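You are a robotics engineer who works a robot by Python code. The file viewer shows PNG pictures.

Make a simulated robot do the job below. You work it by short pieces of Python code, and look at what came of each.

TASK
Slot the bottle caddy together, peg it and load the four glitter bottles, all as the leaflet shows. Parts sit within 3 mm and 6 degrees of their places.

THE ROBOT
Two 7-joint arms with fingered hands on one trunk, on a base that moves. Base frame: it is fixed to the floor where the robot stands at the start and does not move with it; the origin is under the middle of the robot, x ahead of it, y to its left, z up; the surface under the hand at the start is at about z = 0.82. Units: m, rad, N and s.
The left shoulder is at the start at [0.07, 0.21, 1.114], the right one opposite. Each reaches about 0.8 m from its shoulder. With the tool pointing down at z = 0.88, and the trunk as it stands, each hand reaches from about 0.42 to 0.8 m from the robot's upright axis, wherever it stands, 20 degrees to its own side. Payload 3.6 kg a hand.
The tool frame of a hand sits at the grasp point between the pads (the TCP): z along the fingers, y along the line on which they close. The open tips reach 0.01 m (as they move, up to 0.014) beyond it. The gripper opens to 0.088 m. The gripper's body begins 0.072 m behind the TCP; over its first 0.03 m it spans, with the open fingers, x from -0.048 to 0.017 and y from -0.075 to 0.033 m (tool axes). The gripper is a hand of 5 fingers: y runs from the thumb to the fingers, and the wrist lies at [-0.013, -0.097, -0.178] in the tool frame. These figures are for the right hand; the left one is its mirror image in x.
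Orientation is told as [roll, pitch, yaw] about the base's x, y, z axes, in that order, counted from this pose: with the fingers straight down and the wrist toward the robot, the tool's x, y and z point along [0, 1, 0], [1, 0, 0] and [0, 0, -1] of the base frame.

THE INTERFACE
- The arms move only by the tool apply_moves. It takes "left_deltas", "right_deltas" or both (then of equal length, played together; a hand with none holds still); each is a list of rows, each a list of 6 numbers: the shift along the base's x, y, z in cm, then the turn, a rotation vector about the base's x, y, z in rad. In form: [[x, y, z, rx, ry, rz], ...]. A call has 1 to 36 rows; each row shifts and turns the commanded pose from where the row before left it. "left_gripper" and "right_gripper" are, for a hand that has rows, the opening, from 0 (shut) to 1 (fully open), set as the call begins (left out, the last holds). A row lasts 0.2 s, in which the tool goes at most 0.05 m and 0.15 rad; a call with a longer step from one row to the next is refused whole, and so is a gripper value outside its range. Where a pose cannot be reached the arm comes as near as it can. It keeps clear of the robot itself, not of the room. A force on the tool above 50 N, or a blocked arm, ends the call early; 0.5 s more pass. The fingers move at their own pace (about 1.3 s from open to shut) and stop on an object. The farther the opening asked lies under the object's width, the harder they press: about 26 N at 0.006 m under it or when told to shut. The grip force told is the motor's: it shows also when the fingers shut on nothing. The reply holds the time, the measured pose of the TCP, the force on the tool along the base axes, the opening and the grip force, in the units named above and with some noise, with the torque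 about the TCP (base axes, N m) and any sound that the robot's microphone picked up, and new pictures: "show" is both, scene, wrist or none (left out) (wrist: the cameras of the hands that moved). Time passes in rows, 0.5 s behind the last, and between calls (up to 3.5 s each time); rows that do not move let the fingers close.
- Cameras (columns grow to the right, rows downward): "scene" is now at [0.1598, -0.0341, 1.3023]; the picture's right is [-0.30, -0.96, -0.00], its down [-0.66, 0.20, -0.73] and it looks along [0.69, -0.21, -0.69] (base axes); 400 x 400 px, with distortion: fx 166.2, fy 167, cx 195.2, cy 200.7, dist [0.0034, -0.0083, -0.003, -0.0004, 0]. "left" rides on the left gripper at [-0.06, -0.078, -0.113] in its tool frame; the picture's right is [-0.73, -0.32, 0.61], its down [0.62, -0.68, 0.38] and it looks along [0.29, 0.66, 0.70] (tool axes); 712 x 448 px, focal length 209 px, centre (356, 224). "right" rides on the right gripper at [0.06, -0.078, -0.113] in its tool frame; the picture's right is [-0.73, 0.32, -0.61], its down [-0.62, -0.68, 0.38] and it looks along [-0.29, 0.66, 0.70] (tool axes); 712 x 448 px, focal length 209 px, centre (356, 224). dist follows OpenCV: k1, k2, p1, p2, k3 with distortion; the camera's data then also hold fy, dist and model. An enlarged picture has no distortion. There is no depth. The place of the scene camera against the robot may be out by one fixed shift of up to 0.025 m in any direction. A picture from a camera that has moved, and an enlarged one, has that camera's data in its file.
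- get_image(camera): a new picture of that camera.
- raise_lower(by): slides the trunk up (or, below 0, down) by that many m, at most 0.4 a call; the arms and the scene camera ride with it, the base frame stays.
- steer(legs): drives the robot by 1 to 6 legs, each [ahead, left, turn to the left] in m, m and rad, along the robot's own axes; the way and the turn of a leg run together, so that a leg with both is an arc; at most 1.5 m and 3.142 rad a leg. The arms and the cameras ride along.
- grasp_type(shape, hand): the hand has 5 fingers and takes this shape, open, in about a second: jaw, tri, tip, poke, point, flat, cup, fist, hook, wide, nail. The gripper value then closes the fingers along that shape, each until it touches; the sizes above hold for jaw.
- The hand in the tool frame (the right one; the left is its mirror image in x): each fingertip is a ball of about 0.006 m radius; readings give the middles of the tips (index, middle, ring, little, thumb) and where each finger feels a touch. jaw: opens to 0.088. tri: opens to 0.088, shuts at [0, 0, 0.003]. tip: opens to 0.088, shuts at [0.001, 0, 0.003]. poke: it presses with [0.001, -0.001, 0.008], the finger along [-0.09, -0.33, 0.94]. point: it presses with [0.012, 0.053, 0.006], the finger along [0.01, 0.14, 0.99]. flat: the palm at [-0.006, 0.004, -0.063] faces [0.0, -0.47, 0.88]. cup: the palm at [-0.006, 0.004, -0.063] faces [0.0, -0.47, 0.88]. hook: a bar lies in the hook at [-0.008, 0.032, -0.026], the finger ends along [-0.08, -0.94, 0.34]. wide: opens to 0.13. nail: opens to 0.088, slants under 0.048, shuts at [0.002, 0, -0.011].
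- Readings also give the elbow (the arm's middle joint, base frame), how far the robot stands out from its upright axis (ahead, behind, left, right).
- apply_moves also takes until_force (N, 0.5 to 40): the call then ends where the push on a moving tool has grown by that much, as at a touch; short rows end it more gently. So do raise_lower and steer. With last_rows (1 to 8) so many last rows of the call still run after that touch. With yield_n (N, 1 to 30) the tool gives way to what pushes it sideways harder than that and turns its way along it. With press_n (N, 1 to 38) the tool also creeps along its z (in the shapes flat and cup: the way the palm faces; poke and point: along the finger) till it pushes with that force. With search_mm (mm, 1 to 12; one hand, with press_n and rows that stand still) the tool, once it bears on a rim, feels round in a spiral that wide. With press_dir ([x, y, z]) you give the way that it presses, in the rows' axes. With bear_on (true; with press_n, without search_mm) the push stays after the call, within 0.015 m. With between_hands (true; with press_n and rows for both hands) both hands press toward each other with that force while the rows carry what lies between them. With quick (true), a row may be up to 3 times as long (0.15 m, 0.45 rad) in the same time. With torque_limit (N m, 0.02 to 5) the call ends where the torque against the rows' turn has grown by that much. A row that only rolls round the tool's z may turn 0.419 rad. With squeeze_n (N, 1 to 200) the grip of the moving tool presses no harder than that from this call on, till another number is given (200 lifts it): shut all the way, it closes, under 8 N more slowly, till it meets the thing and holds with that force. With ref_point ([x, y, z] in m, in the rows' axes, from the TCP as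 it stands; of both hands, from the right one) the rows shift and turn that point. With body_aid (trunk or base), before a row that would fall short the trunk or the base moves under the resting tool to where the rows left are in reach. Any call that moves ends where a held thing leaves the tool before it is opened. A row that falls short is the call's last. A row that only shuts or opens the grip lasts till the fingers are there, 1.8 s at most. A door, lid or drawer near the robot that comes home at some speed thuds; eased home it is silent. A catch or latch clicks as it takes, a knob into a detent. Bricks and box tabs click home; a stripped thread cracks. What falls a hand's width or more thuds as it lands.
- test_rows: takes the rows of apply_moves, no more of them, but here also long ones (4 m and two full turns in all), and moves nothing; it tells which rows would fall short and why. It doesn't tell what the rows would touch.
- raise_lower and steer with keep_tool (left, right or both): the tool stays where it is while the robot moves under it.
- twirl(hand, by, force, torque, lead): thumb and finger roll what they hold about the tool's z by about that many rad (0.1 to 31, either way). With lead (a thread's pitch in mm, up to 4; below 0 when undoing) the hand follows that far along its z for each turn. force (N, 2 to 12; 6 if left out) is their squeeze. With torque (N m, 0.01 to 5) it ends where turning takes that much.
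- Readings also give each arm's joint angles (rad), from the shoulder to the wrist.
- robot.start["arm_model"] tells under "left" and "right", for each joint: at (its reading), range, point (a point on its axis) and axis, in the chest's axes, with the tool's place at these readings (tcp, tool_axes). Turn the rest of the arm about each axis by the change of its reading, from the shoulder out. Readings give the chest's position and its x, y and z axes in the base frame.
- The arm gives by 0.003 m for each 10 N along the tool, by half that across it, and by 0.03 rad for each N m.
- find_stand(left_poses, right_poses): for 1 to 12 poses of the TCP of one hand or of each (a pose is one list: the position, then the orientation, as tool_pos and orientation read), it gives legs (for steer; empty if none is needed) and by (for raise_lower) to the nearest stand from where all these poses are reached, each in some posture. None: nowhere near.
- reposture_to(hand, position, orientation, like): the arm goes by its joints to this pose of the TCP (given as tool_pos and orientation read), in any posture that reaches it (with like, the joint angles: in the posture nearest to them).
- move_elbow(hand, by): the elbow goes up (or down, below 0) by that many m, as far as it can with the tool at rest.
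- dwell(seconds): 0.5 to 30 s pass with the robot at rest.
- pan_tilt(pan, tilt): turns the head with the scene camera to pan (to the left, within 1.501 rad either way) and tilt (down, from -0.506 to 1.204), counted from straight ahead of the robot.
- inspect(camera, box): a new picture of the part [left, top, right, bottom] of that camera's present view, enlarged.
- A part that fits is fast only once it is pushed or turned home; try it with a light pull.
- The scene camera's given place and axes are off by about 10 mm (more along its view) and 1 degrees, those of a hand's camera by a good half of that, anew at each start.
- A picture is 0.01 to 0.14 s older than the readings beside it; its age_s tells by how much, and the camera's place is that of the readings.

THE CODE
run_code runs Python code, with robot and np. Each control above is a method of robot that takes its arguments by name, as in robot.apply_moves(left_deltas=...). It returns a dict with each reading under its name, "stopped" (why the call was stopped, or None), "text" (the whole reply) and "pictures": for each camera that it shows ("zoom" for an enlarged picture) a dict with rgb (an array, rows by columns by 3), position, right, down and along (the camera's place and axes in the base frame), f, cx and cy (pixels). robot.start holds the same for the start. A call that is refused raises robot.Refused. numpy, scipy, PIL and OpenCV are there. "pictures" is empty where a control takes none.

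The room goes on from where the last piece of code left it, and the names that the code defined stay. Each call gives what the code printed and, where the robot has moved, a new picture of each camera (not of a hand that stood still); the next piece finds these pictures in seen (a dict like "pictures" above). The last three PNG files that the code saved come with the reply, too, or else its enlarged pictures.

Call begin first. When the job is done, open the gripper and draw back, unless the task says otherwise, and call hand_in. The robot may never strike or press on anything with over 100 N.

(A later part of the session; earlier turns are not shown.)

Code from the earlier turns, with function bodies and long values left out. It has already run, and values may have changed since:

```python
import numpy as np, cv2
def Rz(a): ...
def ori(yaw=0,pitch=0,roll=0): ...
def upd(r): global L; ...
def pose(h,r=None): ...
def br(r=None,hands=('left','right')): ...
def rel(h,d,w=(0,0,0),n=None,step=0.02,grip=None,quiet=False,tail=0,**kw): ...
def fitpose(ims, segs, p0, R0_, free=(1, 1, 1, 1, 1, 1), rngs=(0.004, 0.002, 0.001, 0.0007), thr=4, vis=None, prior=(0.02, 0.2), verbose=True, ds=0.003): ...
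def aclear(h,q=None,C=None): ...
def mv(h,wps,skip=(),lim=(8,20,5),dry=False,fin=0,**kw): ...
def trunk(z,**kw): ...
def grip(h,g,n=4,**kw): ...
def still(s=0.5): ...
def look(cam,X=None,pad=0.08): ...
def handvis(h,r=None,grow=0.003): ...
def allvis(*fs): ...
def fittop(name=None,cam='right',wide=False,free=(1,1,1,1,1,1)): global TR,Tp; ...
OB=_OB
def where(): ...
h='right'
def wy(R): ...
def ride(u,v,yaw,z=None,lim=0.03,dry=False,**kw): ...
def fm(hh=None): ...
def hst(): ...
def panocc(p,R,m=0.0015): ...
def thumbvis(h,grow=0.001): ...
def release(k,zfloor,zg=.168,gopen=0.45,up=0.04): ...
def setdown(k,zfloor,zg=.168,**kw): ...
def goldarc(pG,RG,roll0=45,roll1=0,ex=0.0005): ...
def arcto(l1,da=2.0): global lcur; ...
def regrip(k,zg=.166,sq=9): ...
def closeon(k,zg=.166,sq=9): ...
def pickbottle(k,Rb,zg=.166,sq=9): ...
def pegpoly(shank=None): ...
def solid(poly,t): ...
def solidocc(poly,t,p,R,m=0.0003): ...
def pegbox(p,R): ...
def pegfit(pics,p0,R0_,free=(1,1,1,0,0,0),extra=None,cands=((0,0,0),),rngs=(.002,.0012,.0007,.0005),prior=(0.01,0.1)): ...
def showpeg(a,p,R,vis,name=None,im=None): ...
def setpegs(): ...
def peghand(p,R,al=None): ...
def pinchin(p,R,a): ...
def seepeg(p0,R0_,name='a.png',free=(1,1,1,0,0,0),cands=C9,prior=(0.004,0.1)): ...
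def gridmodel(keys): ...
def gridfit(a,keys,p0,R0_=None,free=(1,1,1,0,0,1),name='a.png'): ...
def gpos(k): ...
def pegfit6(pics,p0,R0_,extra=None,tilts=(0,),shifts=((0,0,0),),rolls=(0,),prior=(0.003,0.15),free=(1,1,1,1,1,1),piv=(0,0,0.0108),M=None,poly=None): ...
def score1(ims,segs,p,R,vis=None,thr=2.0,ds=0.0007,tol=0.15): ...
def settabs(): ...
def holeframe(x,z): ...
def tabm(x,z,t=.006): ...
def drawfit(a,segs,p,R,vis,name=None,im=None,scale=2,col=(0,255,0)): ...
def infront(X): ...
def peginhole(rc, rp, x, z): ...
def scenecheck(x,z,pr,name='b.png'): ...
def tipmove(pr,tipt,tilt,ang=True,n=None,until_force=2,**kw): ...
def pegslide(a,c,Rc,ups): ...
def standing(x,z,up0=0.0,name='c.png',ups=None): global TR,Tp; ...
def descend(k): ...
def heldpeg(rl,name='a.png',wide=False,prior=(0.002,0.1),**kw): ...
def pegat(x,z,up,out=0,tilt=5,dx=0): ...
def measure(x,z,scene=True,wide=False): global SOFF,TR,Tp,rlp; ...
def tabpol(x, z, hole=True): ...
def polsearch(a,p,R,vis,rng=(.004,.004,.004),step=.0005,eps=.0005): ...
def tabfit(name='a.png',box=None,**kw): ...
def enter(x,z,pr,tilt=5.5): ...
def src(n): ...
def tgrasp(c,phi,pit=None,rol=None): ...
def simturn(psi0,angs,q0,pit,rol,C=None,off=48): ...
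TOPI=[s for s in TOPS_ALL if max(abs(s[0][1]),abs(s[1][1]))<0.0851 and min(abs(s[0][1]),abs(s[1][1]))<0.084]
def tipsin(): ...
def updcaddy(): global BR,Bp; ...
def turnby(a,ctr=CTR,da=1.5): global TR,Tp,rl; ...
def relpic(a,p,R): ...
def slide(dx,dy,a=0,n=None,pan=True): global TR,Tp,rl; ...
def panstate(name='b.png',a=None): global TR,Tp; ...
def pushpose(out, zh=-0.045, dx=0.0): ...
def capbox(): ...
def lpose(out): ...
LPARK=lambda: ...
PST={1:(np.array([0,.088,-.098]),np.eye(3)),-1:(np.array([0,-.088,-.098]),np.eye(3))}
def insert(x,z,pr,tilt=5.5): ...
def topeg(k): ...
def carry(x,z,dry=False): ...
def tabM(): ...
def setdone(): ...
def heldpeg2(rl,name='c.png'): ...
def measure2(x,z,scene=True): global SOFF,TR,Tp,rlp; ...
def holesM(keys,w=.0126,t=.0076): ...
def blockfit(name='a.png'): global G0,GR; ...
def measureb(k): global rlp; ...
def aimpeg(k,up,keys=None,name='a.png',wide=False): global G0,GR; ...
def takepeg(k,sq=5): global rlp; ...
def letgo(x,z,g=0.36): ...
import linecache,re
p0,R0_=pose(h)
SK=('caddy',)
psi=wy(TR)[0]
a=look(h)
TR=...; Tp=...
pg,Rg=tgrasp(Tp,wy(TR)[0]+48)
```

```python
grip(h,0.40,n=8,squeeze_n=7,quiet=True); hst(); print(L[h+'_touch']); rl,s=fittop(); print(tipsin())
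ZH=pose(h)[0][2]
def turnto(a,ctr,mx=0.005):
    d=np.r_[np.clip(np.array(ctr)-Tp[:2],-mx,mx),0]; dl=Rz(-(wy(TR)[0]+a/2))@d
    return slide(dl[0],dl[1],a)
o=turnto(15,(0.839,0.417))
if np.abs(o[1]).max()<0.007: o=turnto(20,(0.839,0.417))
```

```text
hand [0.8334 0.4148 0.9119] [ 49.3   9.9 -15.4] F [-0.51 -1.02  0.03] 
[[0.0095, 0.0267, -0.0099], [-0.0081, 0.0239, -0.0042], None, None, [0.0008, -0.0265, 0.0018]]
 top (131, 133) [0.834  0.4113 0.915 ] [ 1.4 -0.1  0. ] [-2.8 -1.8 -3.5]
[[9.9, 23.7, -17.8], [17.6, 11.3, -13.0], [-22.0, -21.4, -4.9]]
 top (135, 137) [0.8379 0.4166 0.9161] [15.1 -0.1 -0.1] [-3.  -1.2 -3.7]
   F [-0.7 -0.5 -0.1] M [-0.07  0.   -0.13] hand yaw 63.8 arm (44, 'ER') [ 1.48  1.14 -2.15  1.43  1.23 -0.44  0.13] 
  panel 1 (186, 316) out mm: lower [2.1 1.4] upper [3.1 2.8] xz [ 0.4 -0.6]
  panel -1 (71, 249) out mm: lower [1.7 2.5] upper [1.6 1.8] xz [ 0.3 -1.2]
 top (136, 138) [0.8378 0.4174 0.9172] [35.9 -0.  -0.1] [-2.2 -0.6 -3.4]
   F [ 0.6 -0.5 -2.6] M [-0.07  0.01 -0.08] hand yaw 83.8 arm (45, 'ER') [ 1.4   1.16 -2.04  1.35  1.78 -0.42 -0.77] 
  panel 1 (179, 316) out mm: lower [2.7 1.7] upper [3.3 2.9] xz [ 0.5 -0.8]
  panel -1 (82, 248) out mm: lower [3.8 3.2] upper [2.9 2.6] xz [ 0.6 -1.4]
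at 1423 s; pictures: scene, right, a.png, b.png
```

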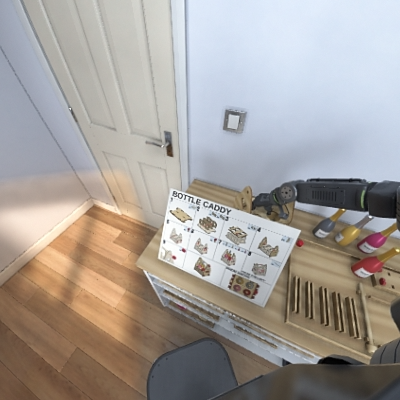

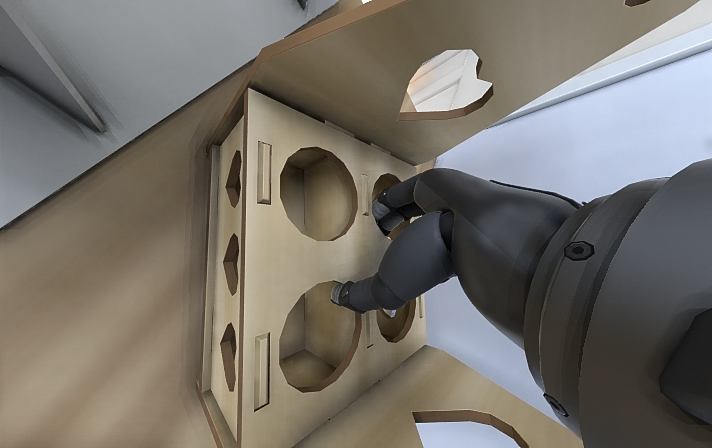

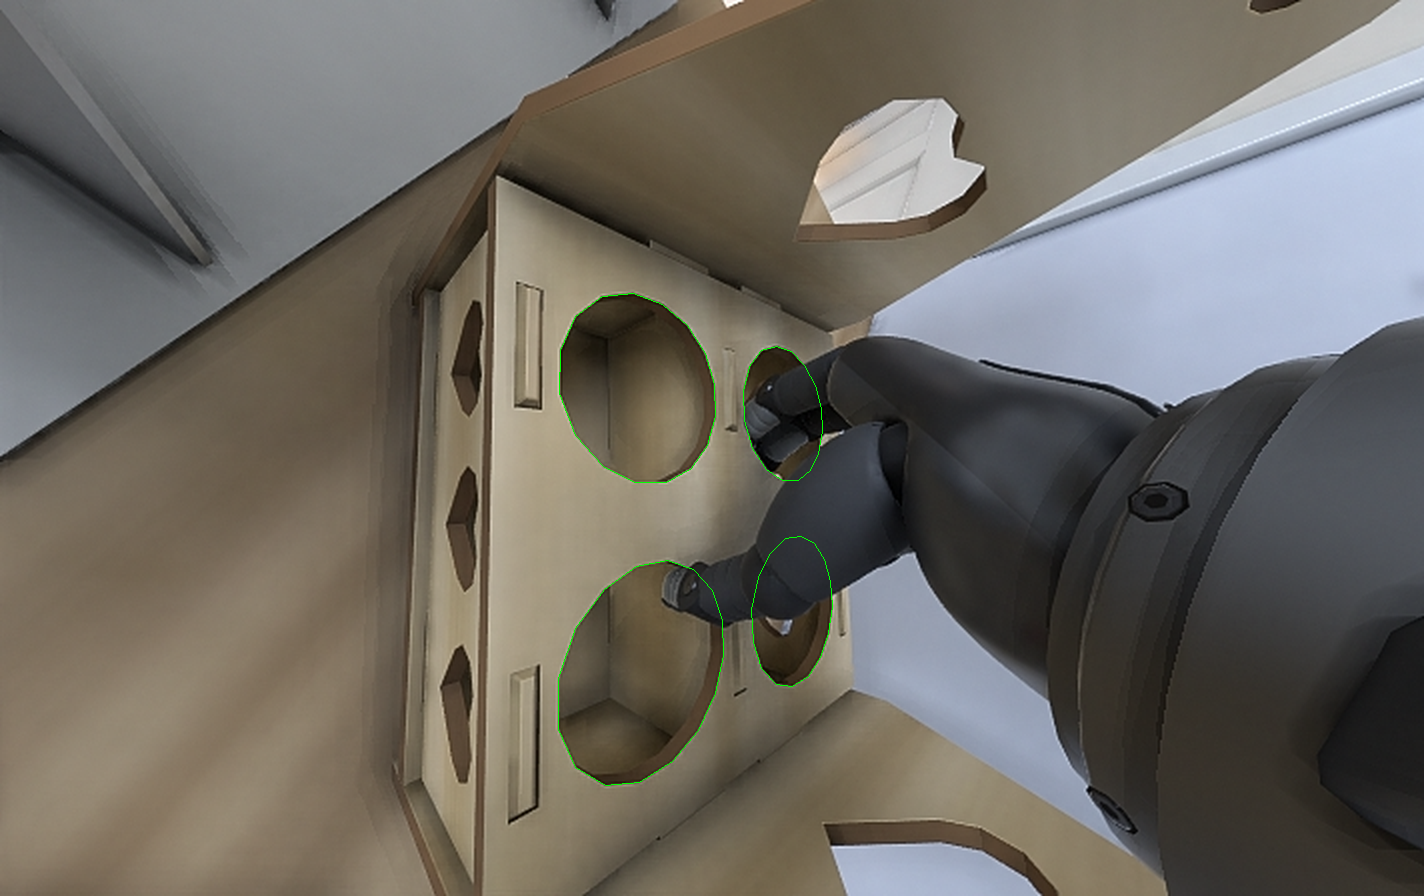

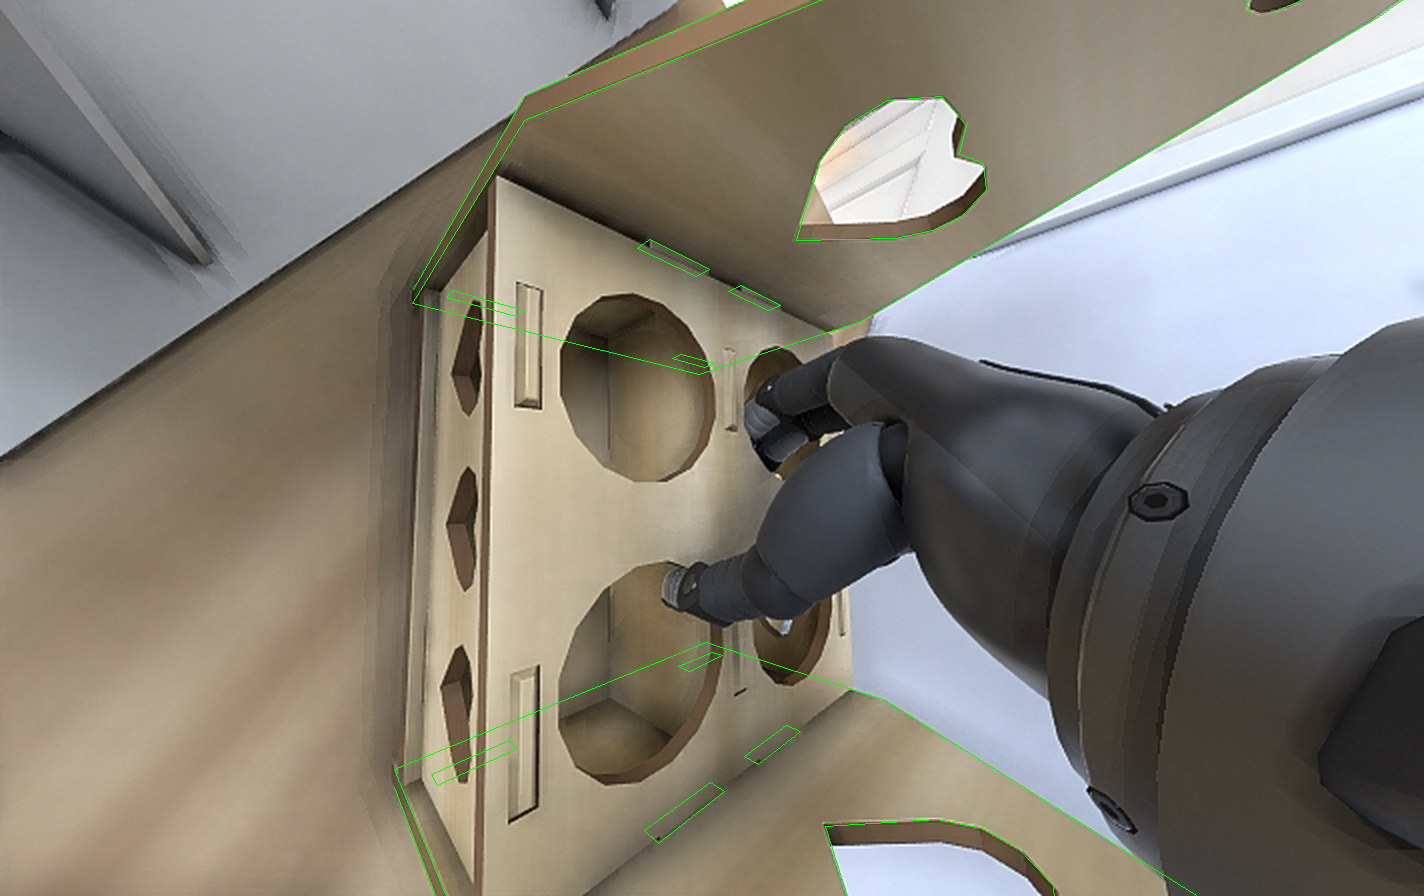

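```python
ZH-=0.0008
for da in (20,20,20,8):
    o=turnto(da,(0.839,0.417))
    fz=fm()[2]
    if fz<-2: ZH-=0.0006
    if fz>2: ZH+=0.0006
    if np.abs(o[1]).max()>0.007 or aclear(h)[0]<25: break
print(wy(TR))
```

```text
top (132, 134) [0.8385 0.4179 0.9159] [56.   0.  -0.1] [-1.7 -0.8 -3.6]
   F [-1.8  0.3 -1.4] M [-0.1  -0.   -0.02] hand yaw 103.9 arm (45, 'ER') [ 1.24  1.15 -1.8   1.22  2.12 -0.62 -1.47] 
  panel 1 (164, 315) out mm: lower [2.6 1.6] upper [3.1 2.8] xz [ 0.5 -0.9]
  panel -1 (88, 257) out mm: lower [3.2 2.7] upper [2.5 2.4] xz [ 0.4 -1.4]
 top (130, 131) [0.8399 0.4153 0.9158] [75.  -0.   0.1] [-1.6 -0.8 -3.9]
   F [-1.1 -0.6 -0.8] M [-0.08 -0.08 -0.08] hand yaw 123.9 arm (45, 'ER') [ 1.17  1.08 -1.69  1.02  2.27 -0.89 -1.95] 
  panel 1 (177, 315) out mm: lower [2.6 1.5] upper [3.2 2.8] xz [ 0.6 -0.9]
  panel -1 (97, 258) out mm: lower [3.2 3. ] upper [2.4 2.3] xz [ 0.3 -1.4]
 top (127, 133) [0.8385 0.4164 0.9153] [94.6 -0.2  0.1] [-1.2 -1.  -4.4]
   F [-1.3 -1.3 -0.8] M [-0.05 -0.07 -0.18] hand yaw 143.9 arm (43, 'ER') [ 1.14  0.97 -1.62  0.8   2.27 -1.16 -2.32] 
  panel 1 (181, 314) out mm: lower [3.  1.3] upper [3.  2.3] xz [ 0.6 -0.7]
  panel -1 (98, 258) out mm: lower [1.7 2.8] upper [1.2 1.7] xz [-0.4 -0.9]
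 top (129, 135) [0.8383 0.417  0.9144] [101.2  -0.1  -0.1] [-0.9 -1.2 -5.1]
   F [0.7 0.4 1.2] M [-0.02 -0.02 -0.2 ] hand yaw 151.7 arm (42, 'ER') [ 1.14  0.91 -1.61  0.69  2.25 -1.27 -2.46] 
  panel 1 (192, 313) out mm: lower [3.  1.5] upper [2.7 2.2] xz [ 0.5 -0.5]
  panel -1 (82, 255) out mm: lower [1.6 2.4] upper [1.2 1.5] xz [-0.3 -0.8]
[101.19  -0.07  -0.09]
at 1436 s; pictures: scene, right, a.png, b.png
```

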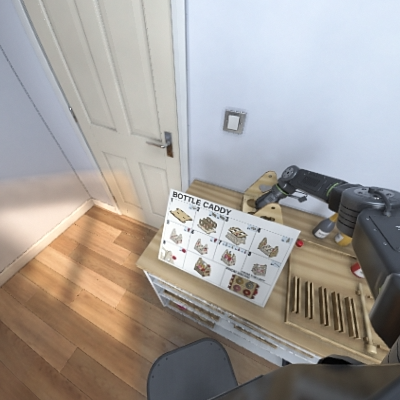

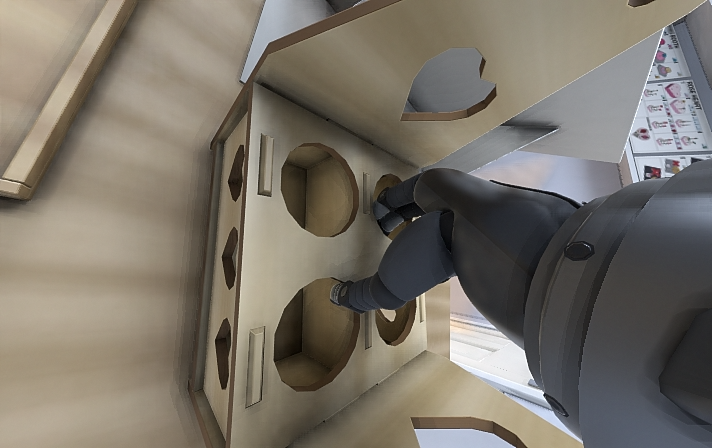

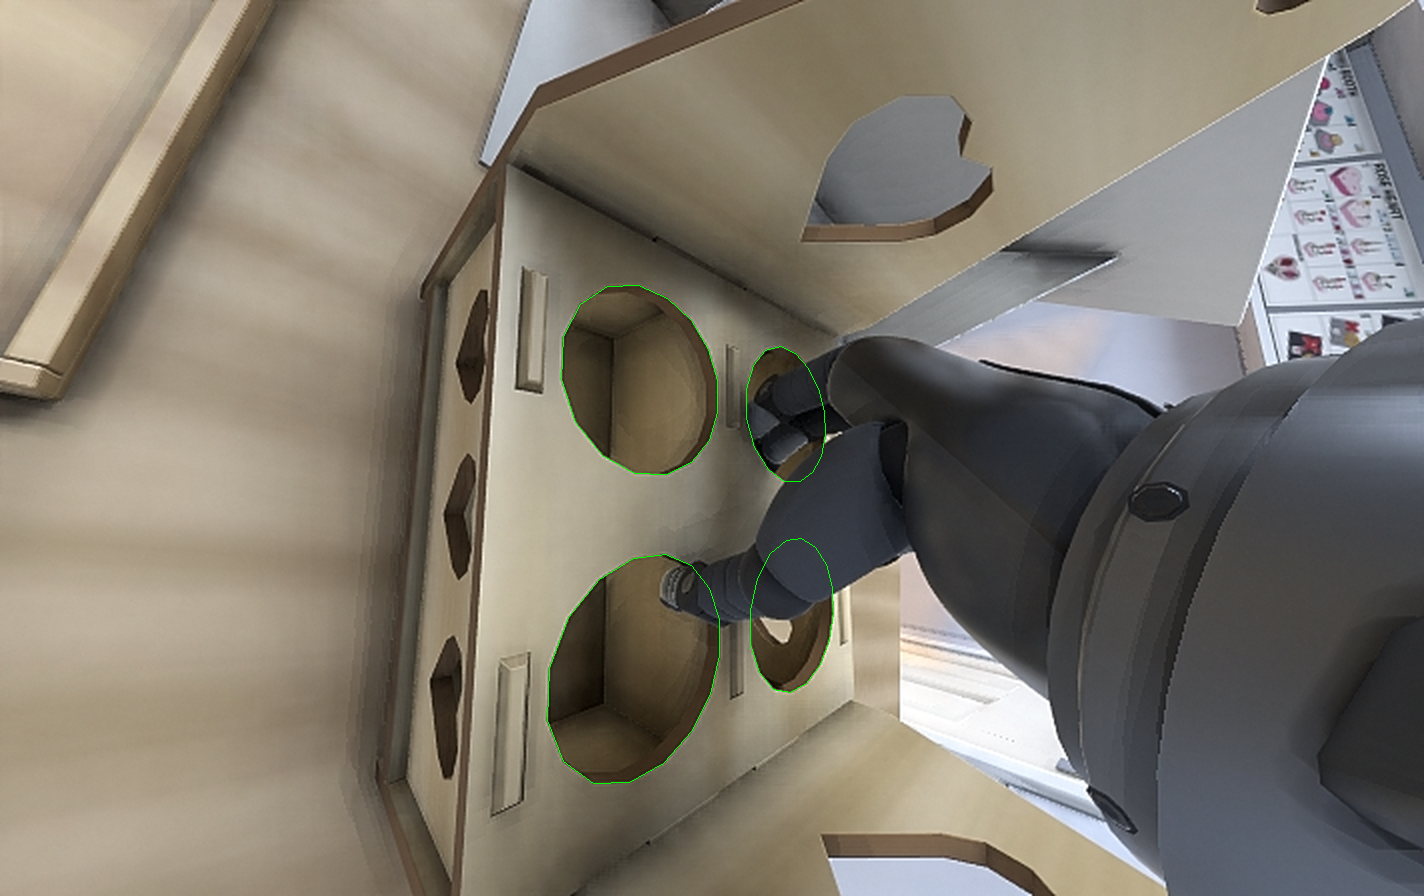

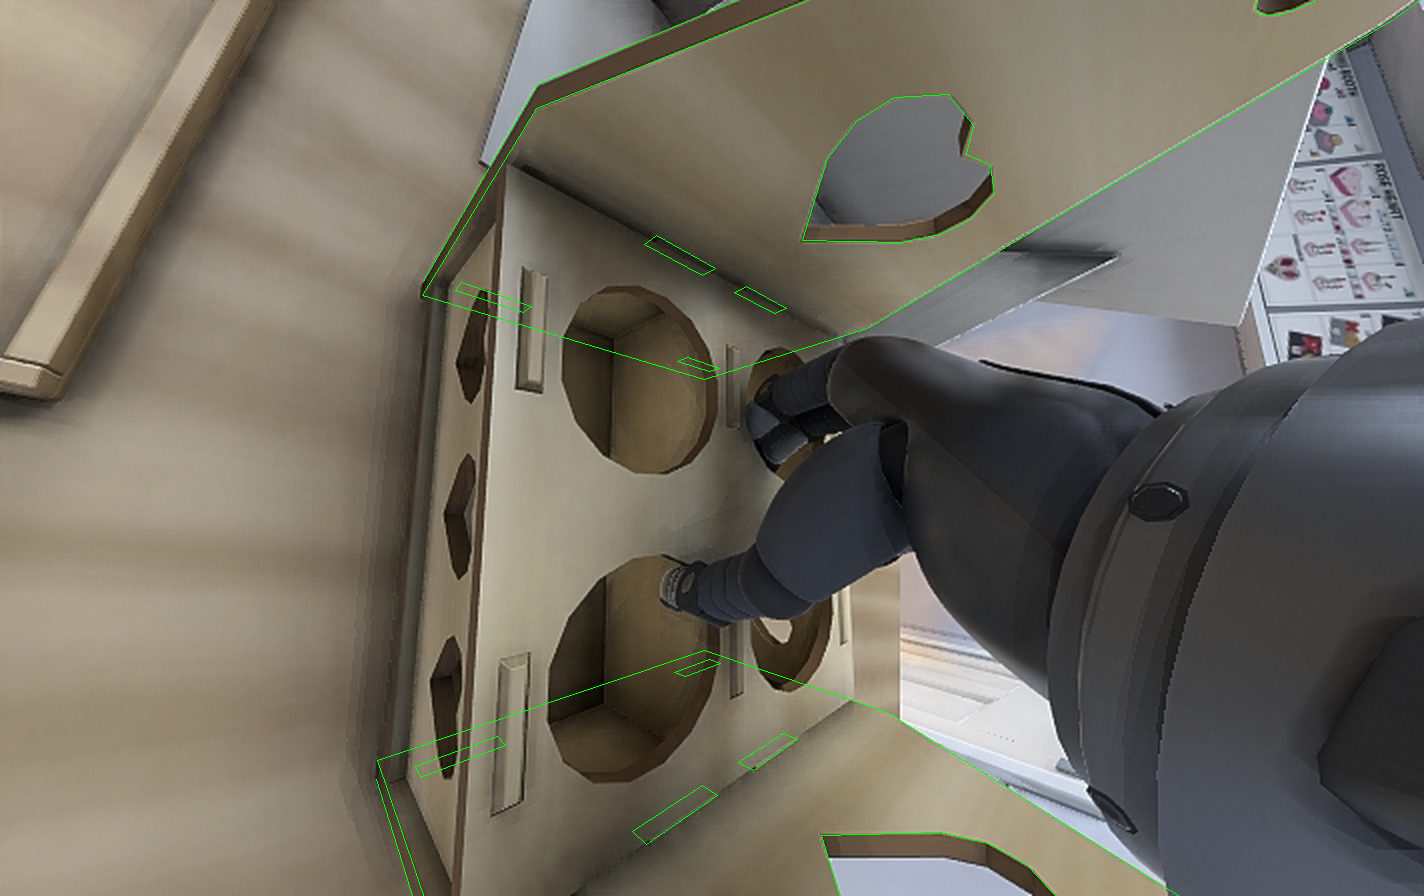

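```python
grip(h,0.72,n=5,quiet=True); rl,s=fittop(); updcaddy()
p0,R0_=pose(h)
mv(h,[(p0+[0,0,0.05],None)],step=0.012,skip=SK,until_force=3)
trunk(1.38); p0,R0_=pose(h); psi=wy(TR)[0]; print(p0)
PIT,ROL=13,-14
pg,Rg=tgrasp(Tp,psi+48-180)
mv(h,[(np.r_[p0[:2]+[0,-0.01],1.10],ori(135,13,-14)),(np.r_[pg[:2],1.11],ori(90,13,-14)),(np.r_[pg[:2],1.11],ori(30,13,-14)),(np.r_[pg[:2],1.10],Rg)],skip=SK)
mv(h,[(pg+[0,0,0.04],Rg),(pg,Rg)],dry=True,skip=SK)
```

```text
top (120, 123) [0.8372 0.4176 0.9157] [101.2  -0.    0.1] [-1.  -1.7 -5.4]
check {'hand': (33, 'EL', 21), 'arm': (42, 'ER'), 'held': (999,), 'margin': 0.11, 'err': 0.0001, 'q': array([ 1.25,  1.01, -1.62,  0.86,  2.21, -1.3 , -2.35])} 
t=1441.4 stop=None baseT=(0.143,0.401,42.5) chest_z=1.3071
 right: p=[0.8373 0.418  0.9589] ypr=[151.9   9.6 -15. ] F=[-0.2  0.6  0.1] M=[-0.01 -0.03  0.03] gap=0.0638 gf=0.1 el=[0.633 0.226 1.25 ] q=[ 1.28  1.02 -1.67  0.88  2.23 -1.29 -2.35]
  | stops so far: 1
  arm clear (56, 'ER')
[0.8368 0.4182 1.0318]
check {'hand': (32, 'EL', 21), 'arm': (108, 'wall'), 'held': (999,), 'margin': 0.02, 'err': 0.0002, 'q': array([ 1.76,  0.93, -2.18,  1.3 ,  1.39, -1.39,  1.58])} 
t=1448.8 stop=None baseT=(0.143,0.401,42.5) chest_z=1.3838
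 right: p=[0.8412 0.4186 1.0994] ypr=[-30.6  13.3 -14.1] F=[-0.   0.1 -0.1] M=[-0.01 -0.01 -0.02] gap=0.0638 gf=0.0 el=[0.642 0.252 1.402] q=[ 1.72  0.94 -2.13  1.3   1.36 -1.4   1.58]
  | stops so far: 1
  arm clear (171, 'wall')
check {'hand': (29, 'ER', 21), 'arm': (29, 'EL'), 'held': (999,), 'margin': 0.03, 'err': 0.0002, 'q': array([ 1.24,  0.66, -2.13,  0.79,  1.42, -1.04,  1.56])}
at 1449 s; pictures: scene, right, left, 2293_zoom.png
```

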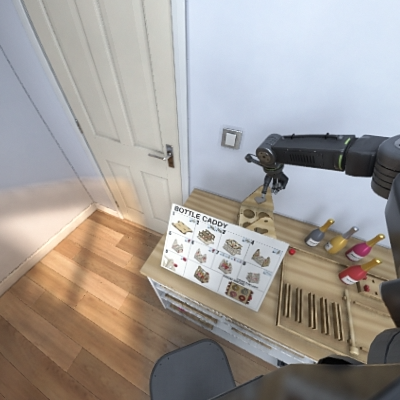

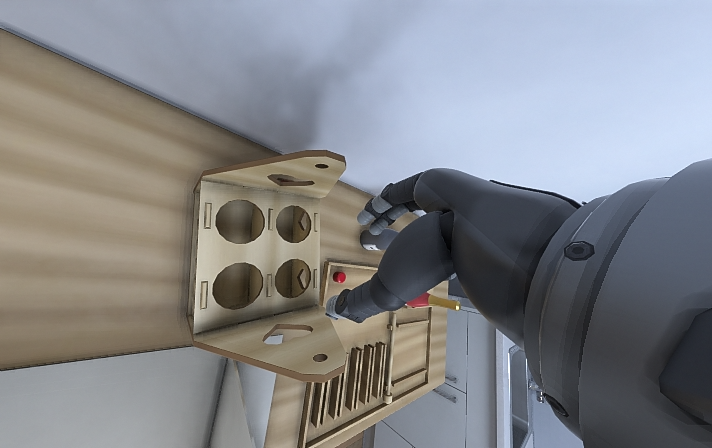

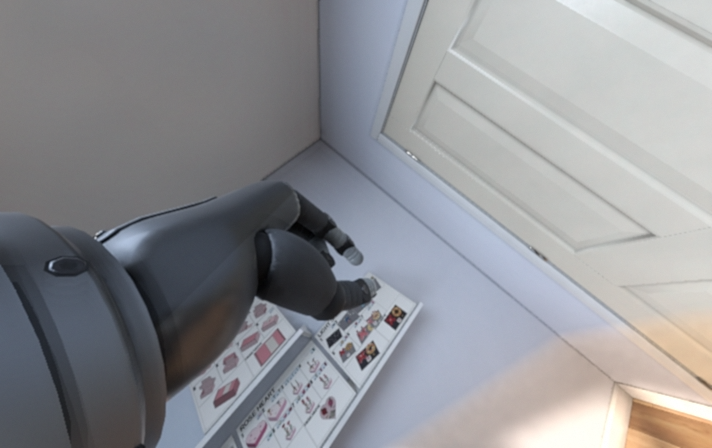

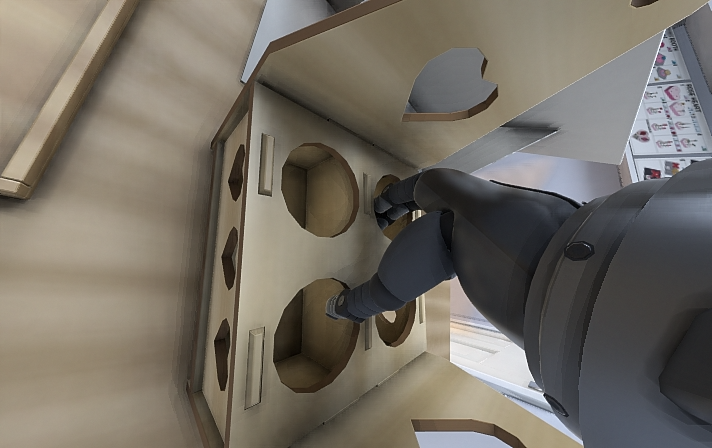

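```python
mv(h,[(pg+[0,0,0.07],Rg)],step=0.02,skip=SK,until_force=3); still(0.5); o=panstate('b.png'); updcaddy()
pg,Rg=tgrasp(Tp+[0,0,0.0],wy(TR)[0]+48-180); mv(h,[(pg+[0,0,0.025],Rg),(pg,Rg)],step=0.008,until_force=2.5,skip=SK); still(0.5)
rl,s=fittop('a.png'); print(tipsin()); o=panstate('c.png')
```

```text
check {'hand': (30, 'ER', 21), 'arm': (82, 'EL'), 'held': (999,), 'margin': 0.03, 'err': 0.0002, 'q': array([ 1.45,  0.8 , -2.15,  1.07,  1.36, -1.17,  1.62])} 
t=1454.8 stop=None baseT=(0.143,0.401,42.5) chest_z=1.3863
 right: p=[0.8386 0.4185 0.9806] ypr=[-30.5  12.5 -14.1] F=[-0.2  0.2 -0.5] M=[ 0.02  0.06 -0.01] gap=0.0638 gf=0.0 el=[0.643 0.291 1.339] q=[ 1.43  0.81 -2.13  1.08  1.33 -1.17  1.63]
  | stops so far: 1
  arm clear (81, 'EL')
  panel 1 (109, 258) out mm: lower [1.8 1.6] upper [2.5 2.5] xz [-0.2 -0.9]
  panel -1 (224, 277) out mm: lower [0.6 1.7] upper [0.9 1.3] xz [-0.2 -0.2]
check {'hand': (31, 'ER', 21), 'arm': (28, 'EL'), 'held': (999,), 'margin': 0.26, 'err': 0.0002, 'q': array([ 1.22,  0.65, -2.09,  0.76,  1.41, -1.04,  1.54])} 
t=1458.6 stop=None baseT=(0.143,0.401,42.5) chest_z=1.3863
 right: p=[0.8411 0.4189 0.9099] ypr=[-31.1  13.1 -14.2] F=[ 0.3 -0.5 -0.3] M=[-0.02 -0.04 -0.01] gap=0.0638 gf=0.1 el=[0.627 0.328 1.282] q=[ 1.21  0.65 -2.06  0.75  1.39 -1.05  1.54]
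  | stops so far: 1
  arm clear (28, 'EL')
 top (122, 122) [0.8373 0.4172 0.9143] [101.2  -0.1  -0. ] [-4.9 -2.7 -2.8]
[[-16.4, -33.4, -20.4], [-26.4, -24.4, -18.0], [28.8, 25.8, -2.2]]
  panel 1 (83, 270) out mm: lower [3.  2.5] upper [3.  2.8] xz [-0.2 -0.5]
  panel -1 (198, 307) out mm: lower [1.3 2.7] upper [1.4 1.9] xz [-0.6 -0.5]
at 1459 s; pictures: scene, right, b.png, a.png, c.png
```

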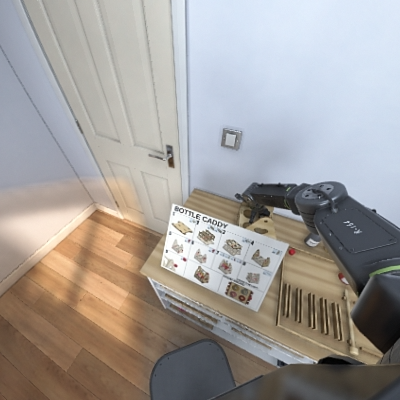

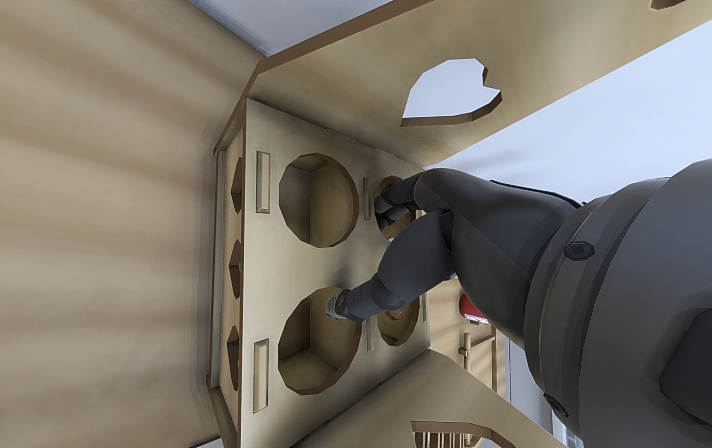

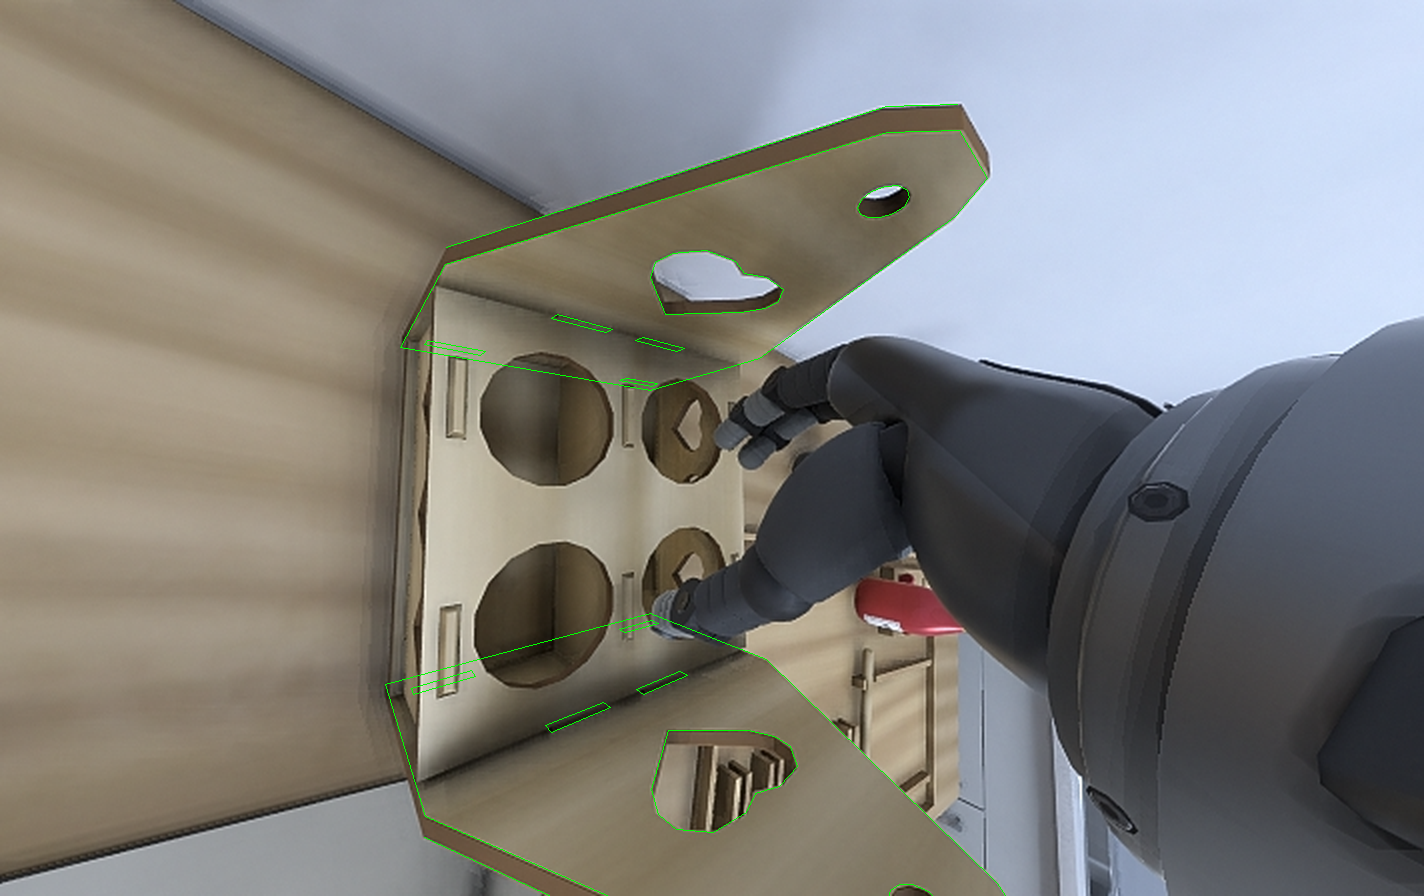

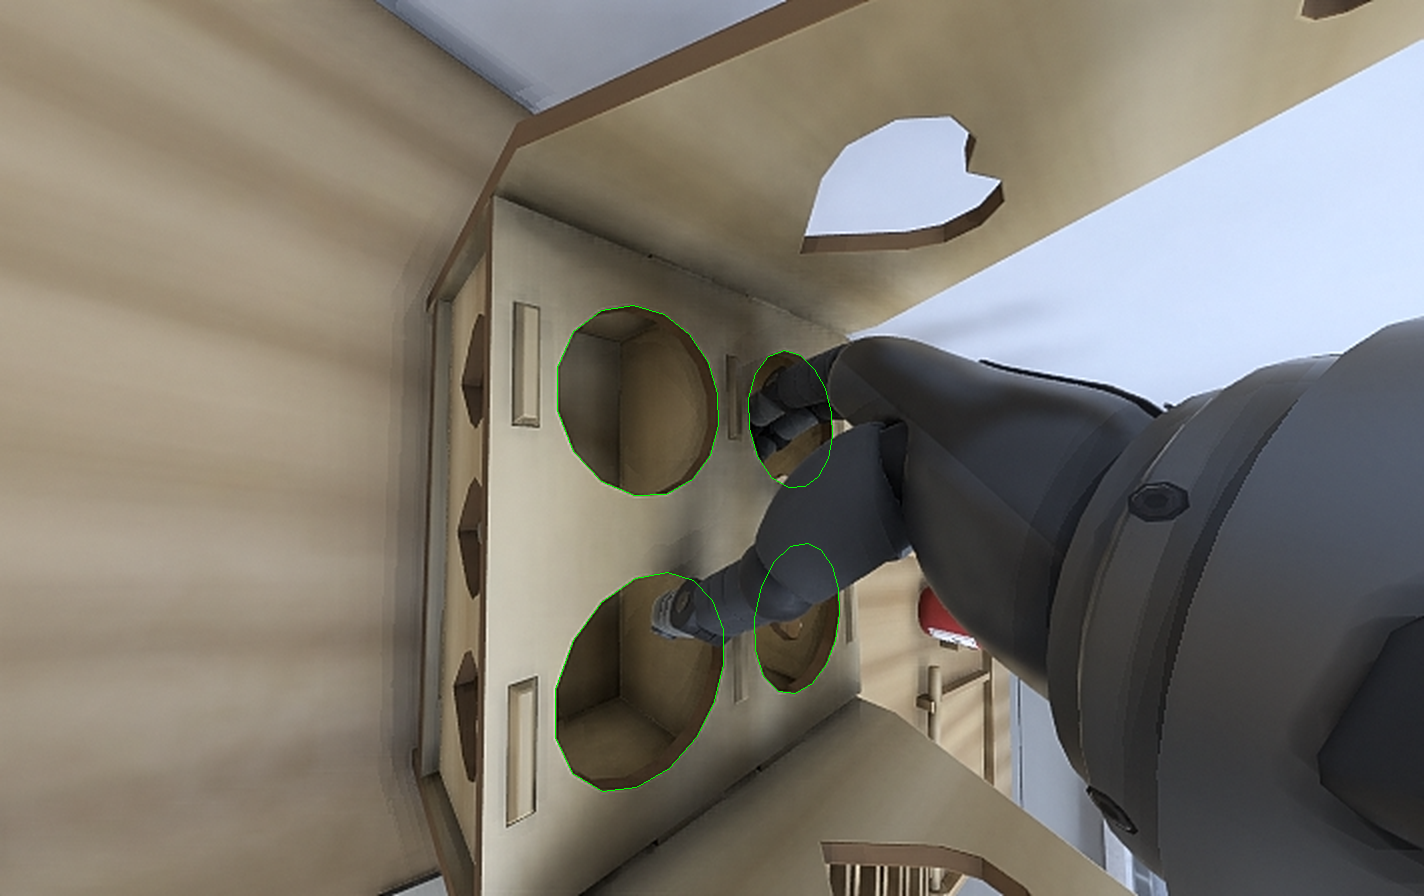

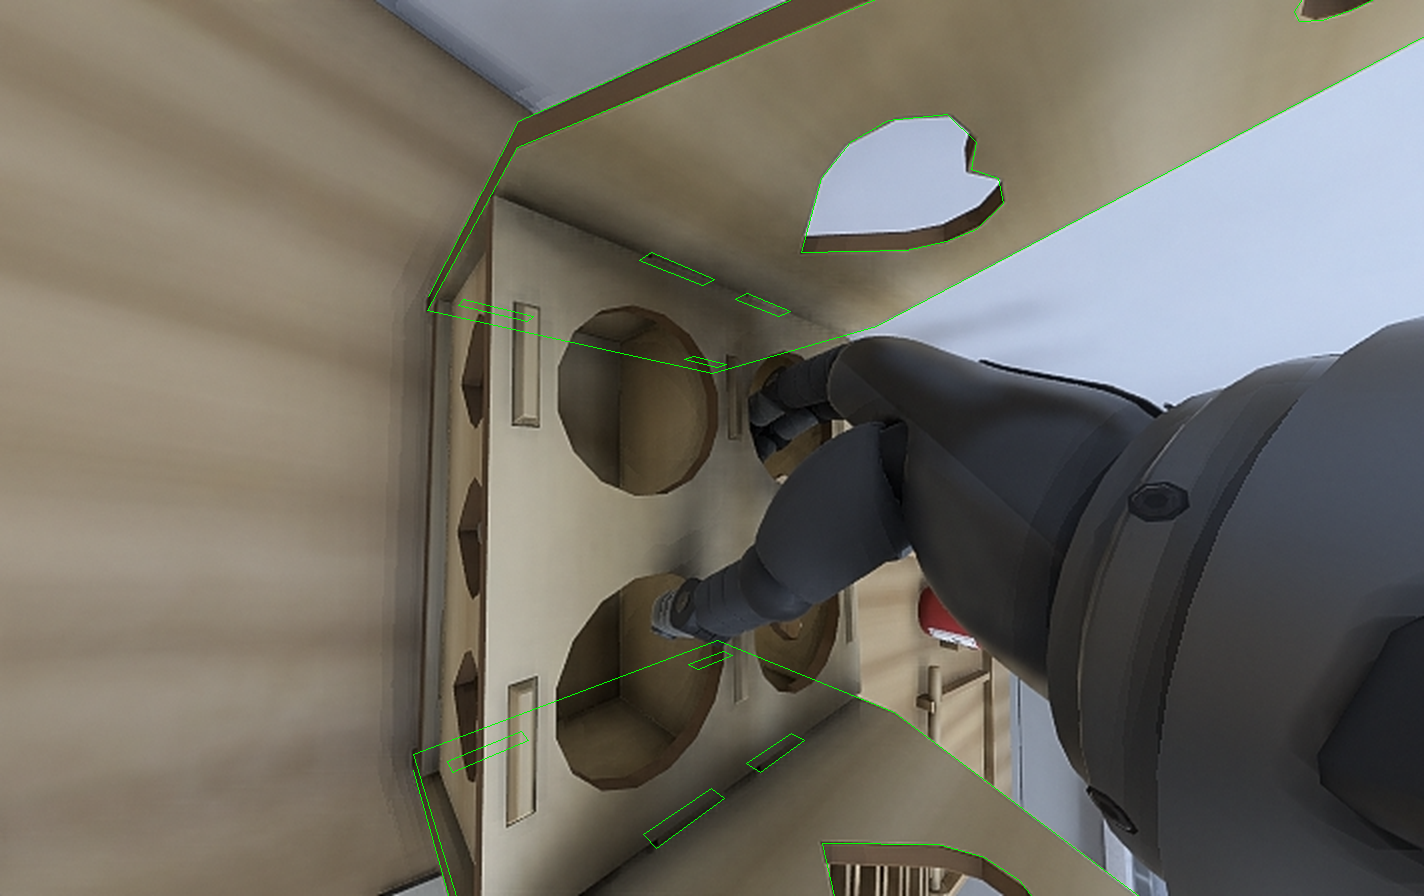

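```python
rel(h,[0,0,-0.0015],n=2,tail=2,quiet=True,until_force=2)
grip(h,0.40,n=8,squeeze_n=7,quiet=True); hst(); print(L[h+'_touch']); rl,s=fittop(); print(tipsin())
ZH=pose(h)[0][2]+0.0003
for da,c in ((20,(0.839,0.417)),(20,(0.839,0.415)),(20,(0.838,0.412))):
    o=turnto(da,c)
    fz=fm()[2]
    if fz<-2: ZH-=0.0006
    if fz>2: ZH+=0.0006
    if np.abs(o[1]).max()>0.007 or aclear(h)[0]<20: break
print(wy(TR))
```

```text
hand [0.8408 0.4202 0.9092] [-31.2  13.1 -14.1] F [-1.26 -0.17 -0.23] 
[[0.0114, 0.029, -0.0149], None, None, None, [0.0009, -0.0262, -0.0011]]
 top (131, 134) [0.8396 0.4175 0.9142] [101.2   0.    0. ] [-4.6 -1.5 -5.1]
[[-8.2, -23.0, -20.7], [-14.4, -10.6, -15.3], [22.6, 20.2, -6.6]]
 top (135, 137) [0.8394 0.4172 0.9159] [118.8  -0.   -0. ] [-3.3 -1.3 -5.3]
   F [-0.8  0.2 -0.3] M [ 0.01  0.01 -0.22] hand yaw -11.5 arm (29, 'EL') [ 1.26  0.73 -2.14  0.94  1.26 -0.9   1.4 ] 
  panel 1 (70, 267) out mm: lower [3. 2.] upper [1.7 1.3] xz [0.1 0. ]
  panel -1 (180, 304) out mm: lower [0.5 2.3] upper [1.  1.7] xz [-0.5 -0.6]
 top (132, 133) [0.8404 0.4159 0.9145] [138.6  -0.1  -0.1] [-2.6 -1.  -5.8]
   F [ 0.1  0.8 -0.3] M [-0.08 -0.   -0.19] hand yaw 8.8 arm (33, 'EL') [ 1.26  0.82 -2.11  1.07  1.1  -0.76  1.19] 
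  panel 1 (78, 267) out mm: lower [2.3 1.9] upper [1.6 1.5] xz [ 0.  -0.3]
  panel -1 (190, 305) out mm: lower [0.9 2.5] upper [1.1 1.7] xz [-0.4 -0.7]
 top (129, 132) [0.8392 0.4128 0.9152] [159.9  -0.    0. ] [-2.2 -0.4 -5.6]
   F [ 1.  -0.4 -1.5] M [-0.03 -0.03 -0.15] hand yaw 28.7 arm (40, 'EL') [ 1.28  0.9  -2.13  1.16  1.03 -0.6   0.94] 
  panel 1 (95, 261) out mm: lower [3.7 3.3] upper [2.3 2.1] xz [-0.1 -1.2]
  panel -1 (191, 310) out mm: lower [1.1 2.6] upper [1.3 1.8] xz [-0.4 -0.9]
[159.87  -0.     0.05]
at 1473 s; pictures: scene, right, a.png, b.png
```

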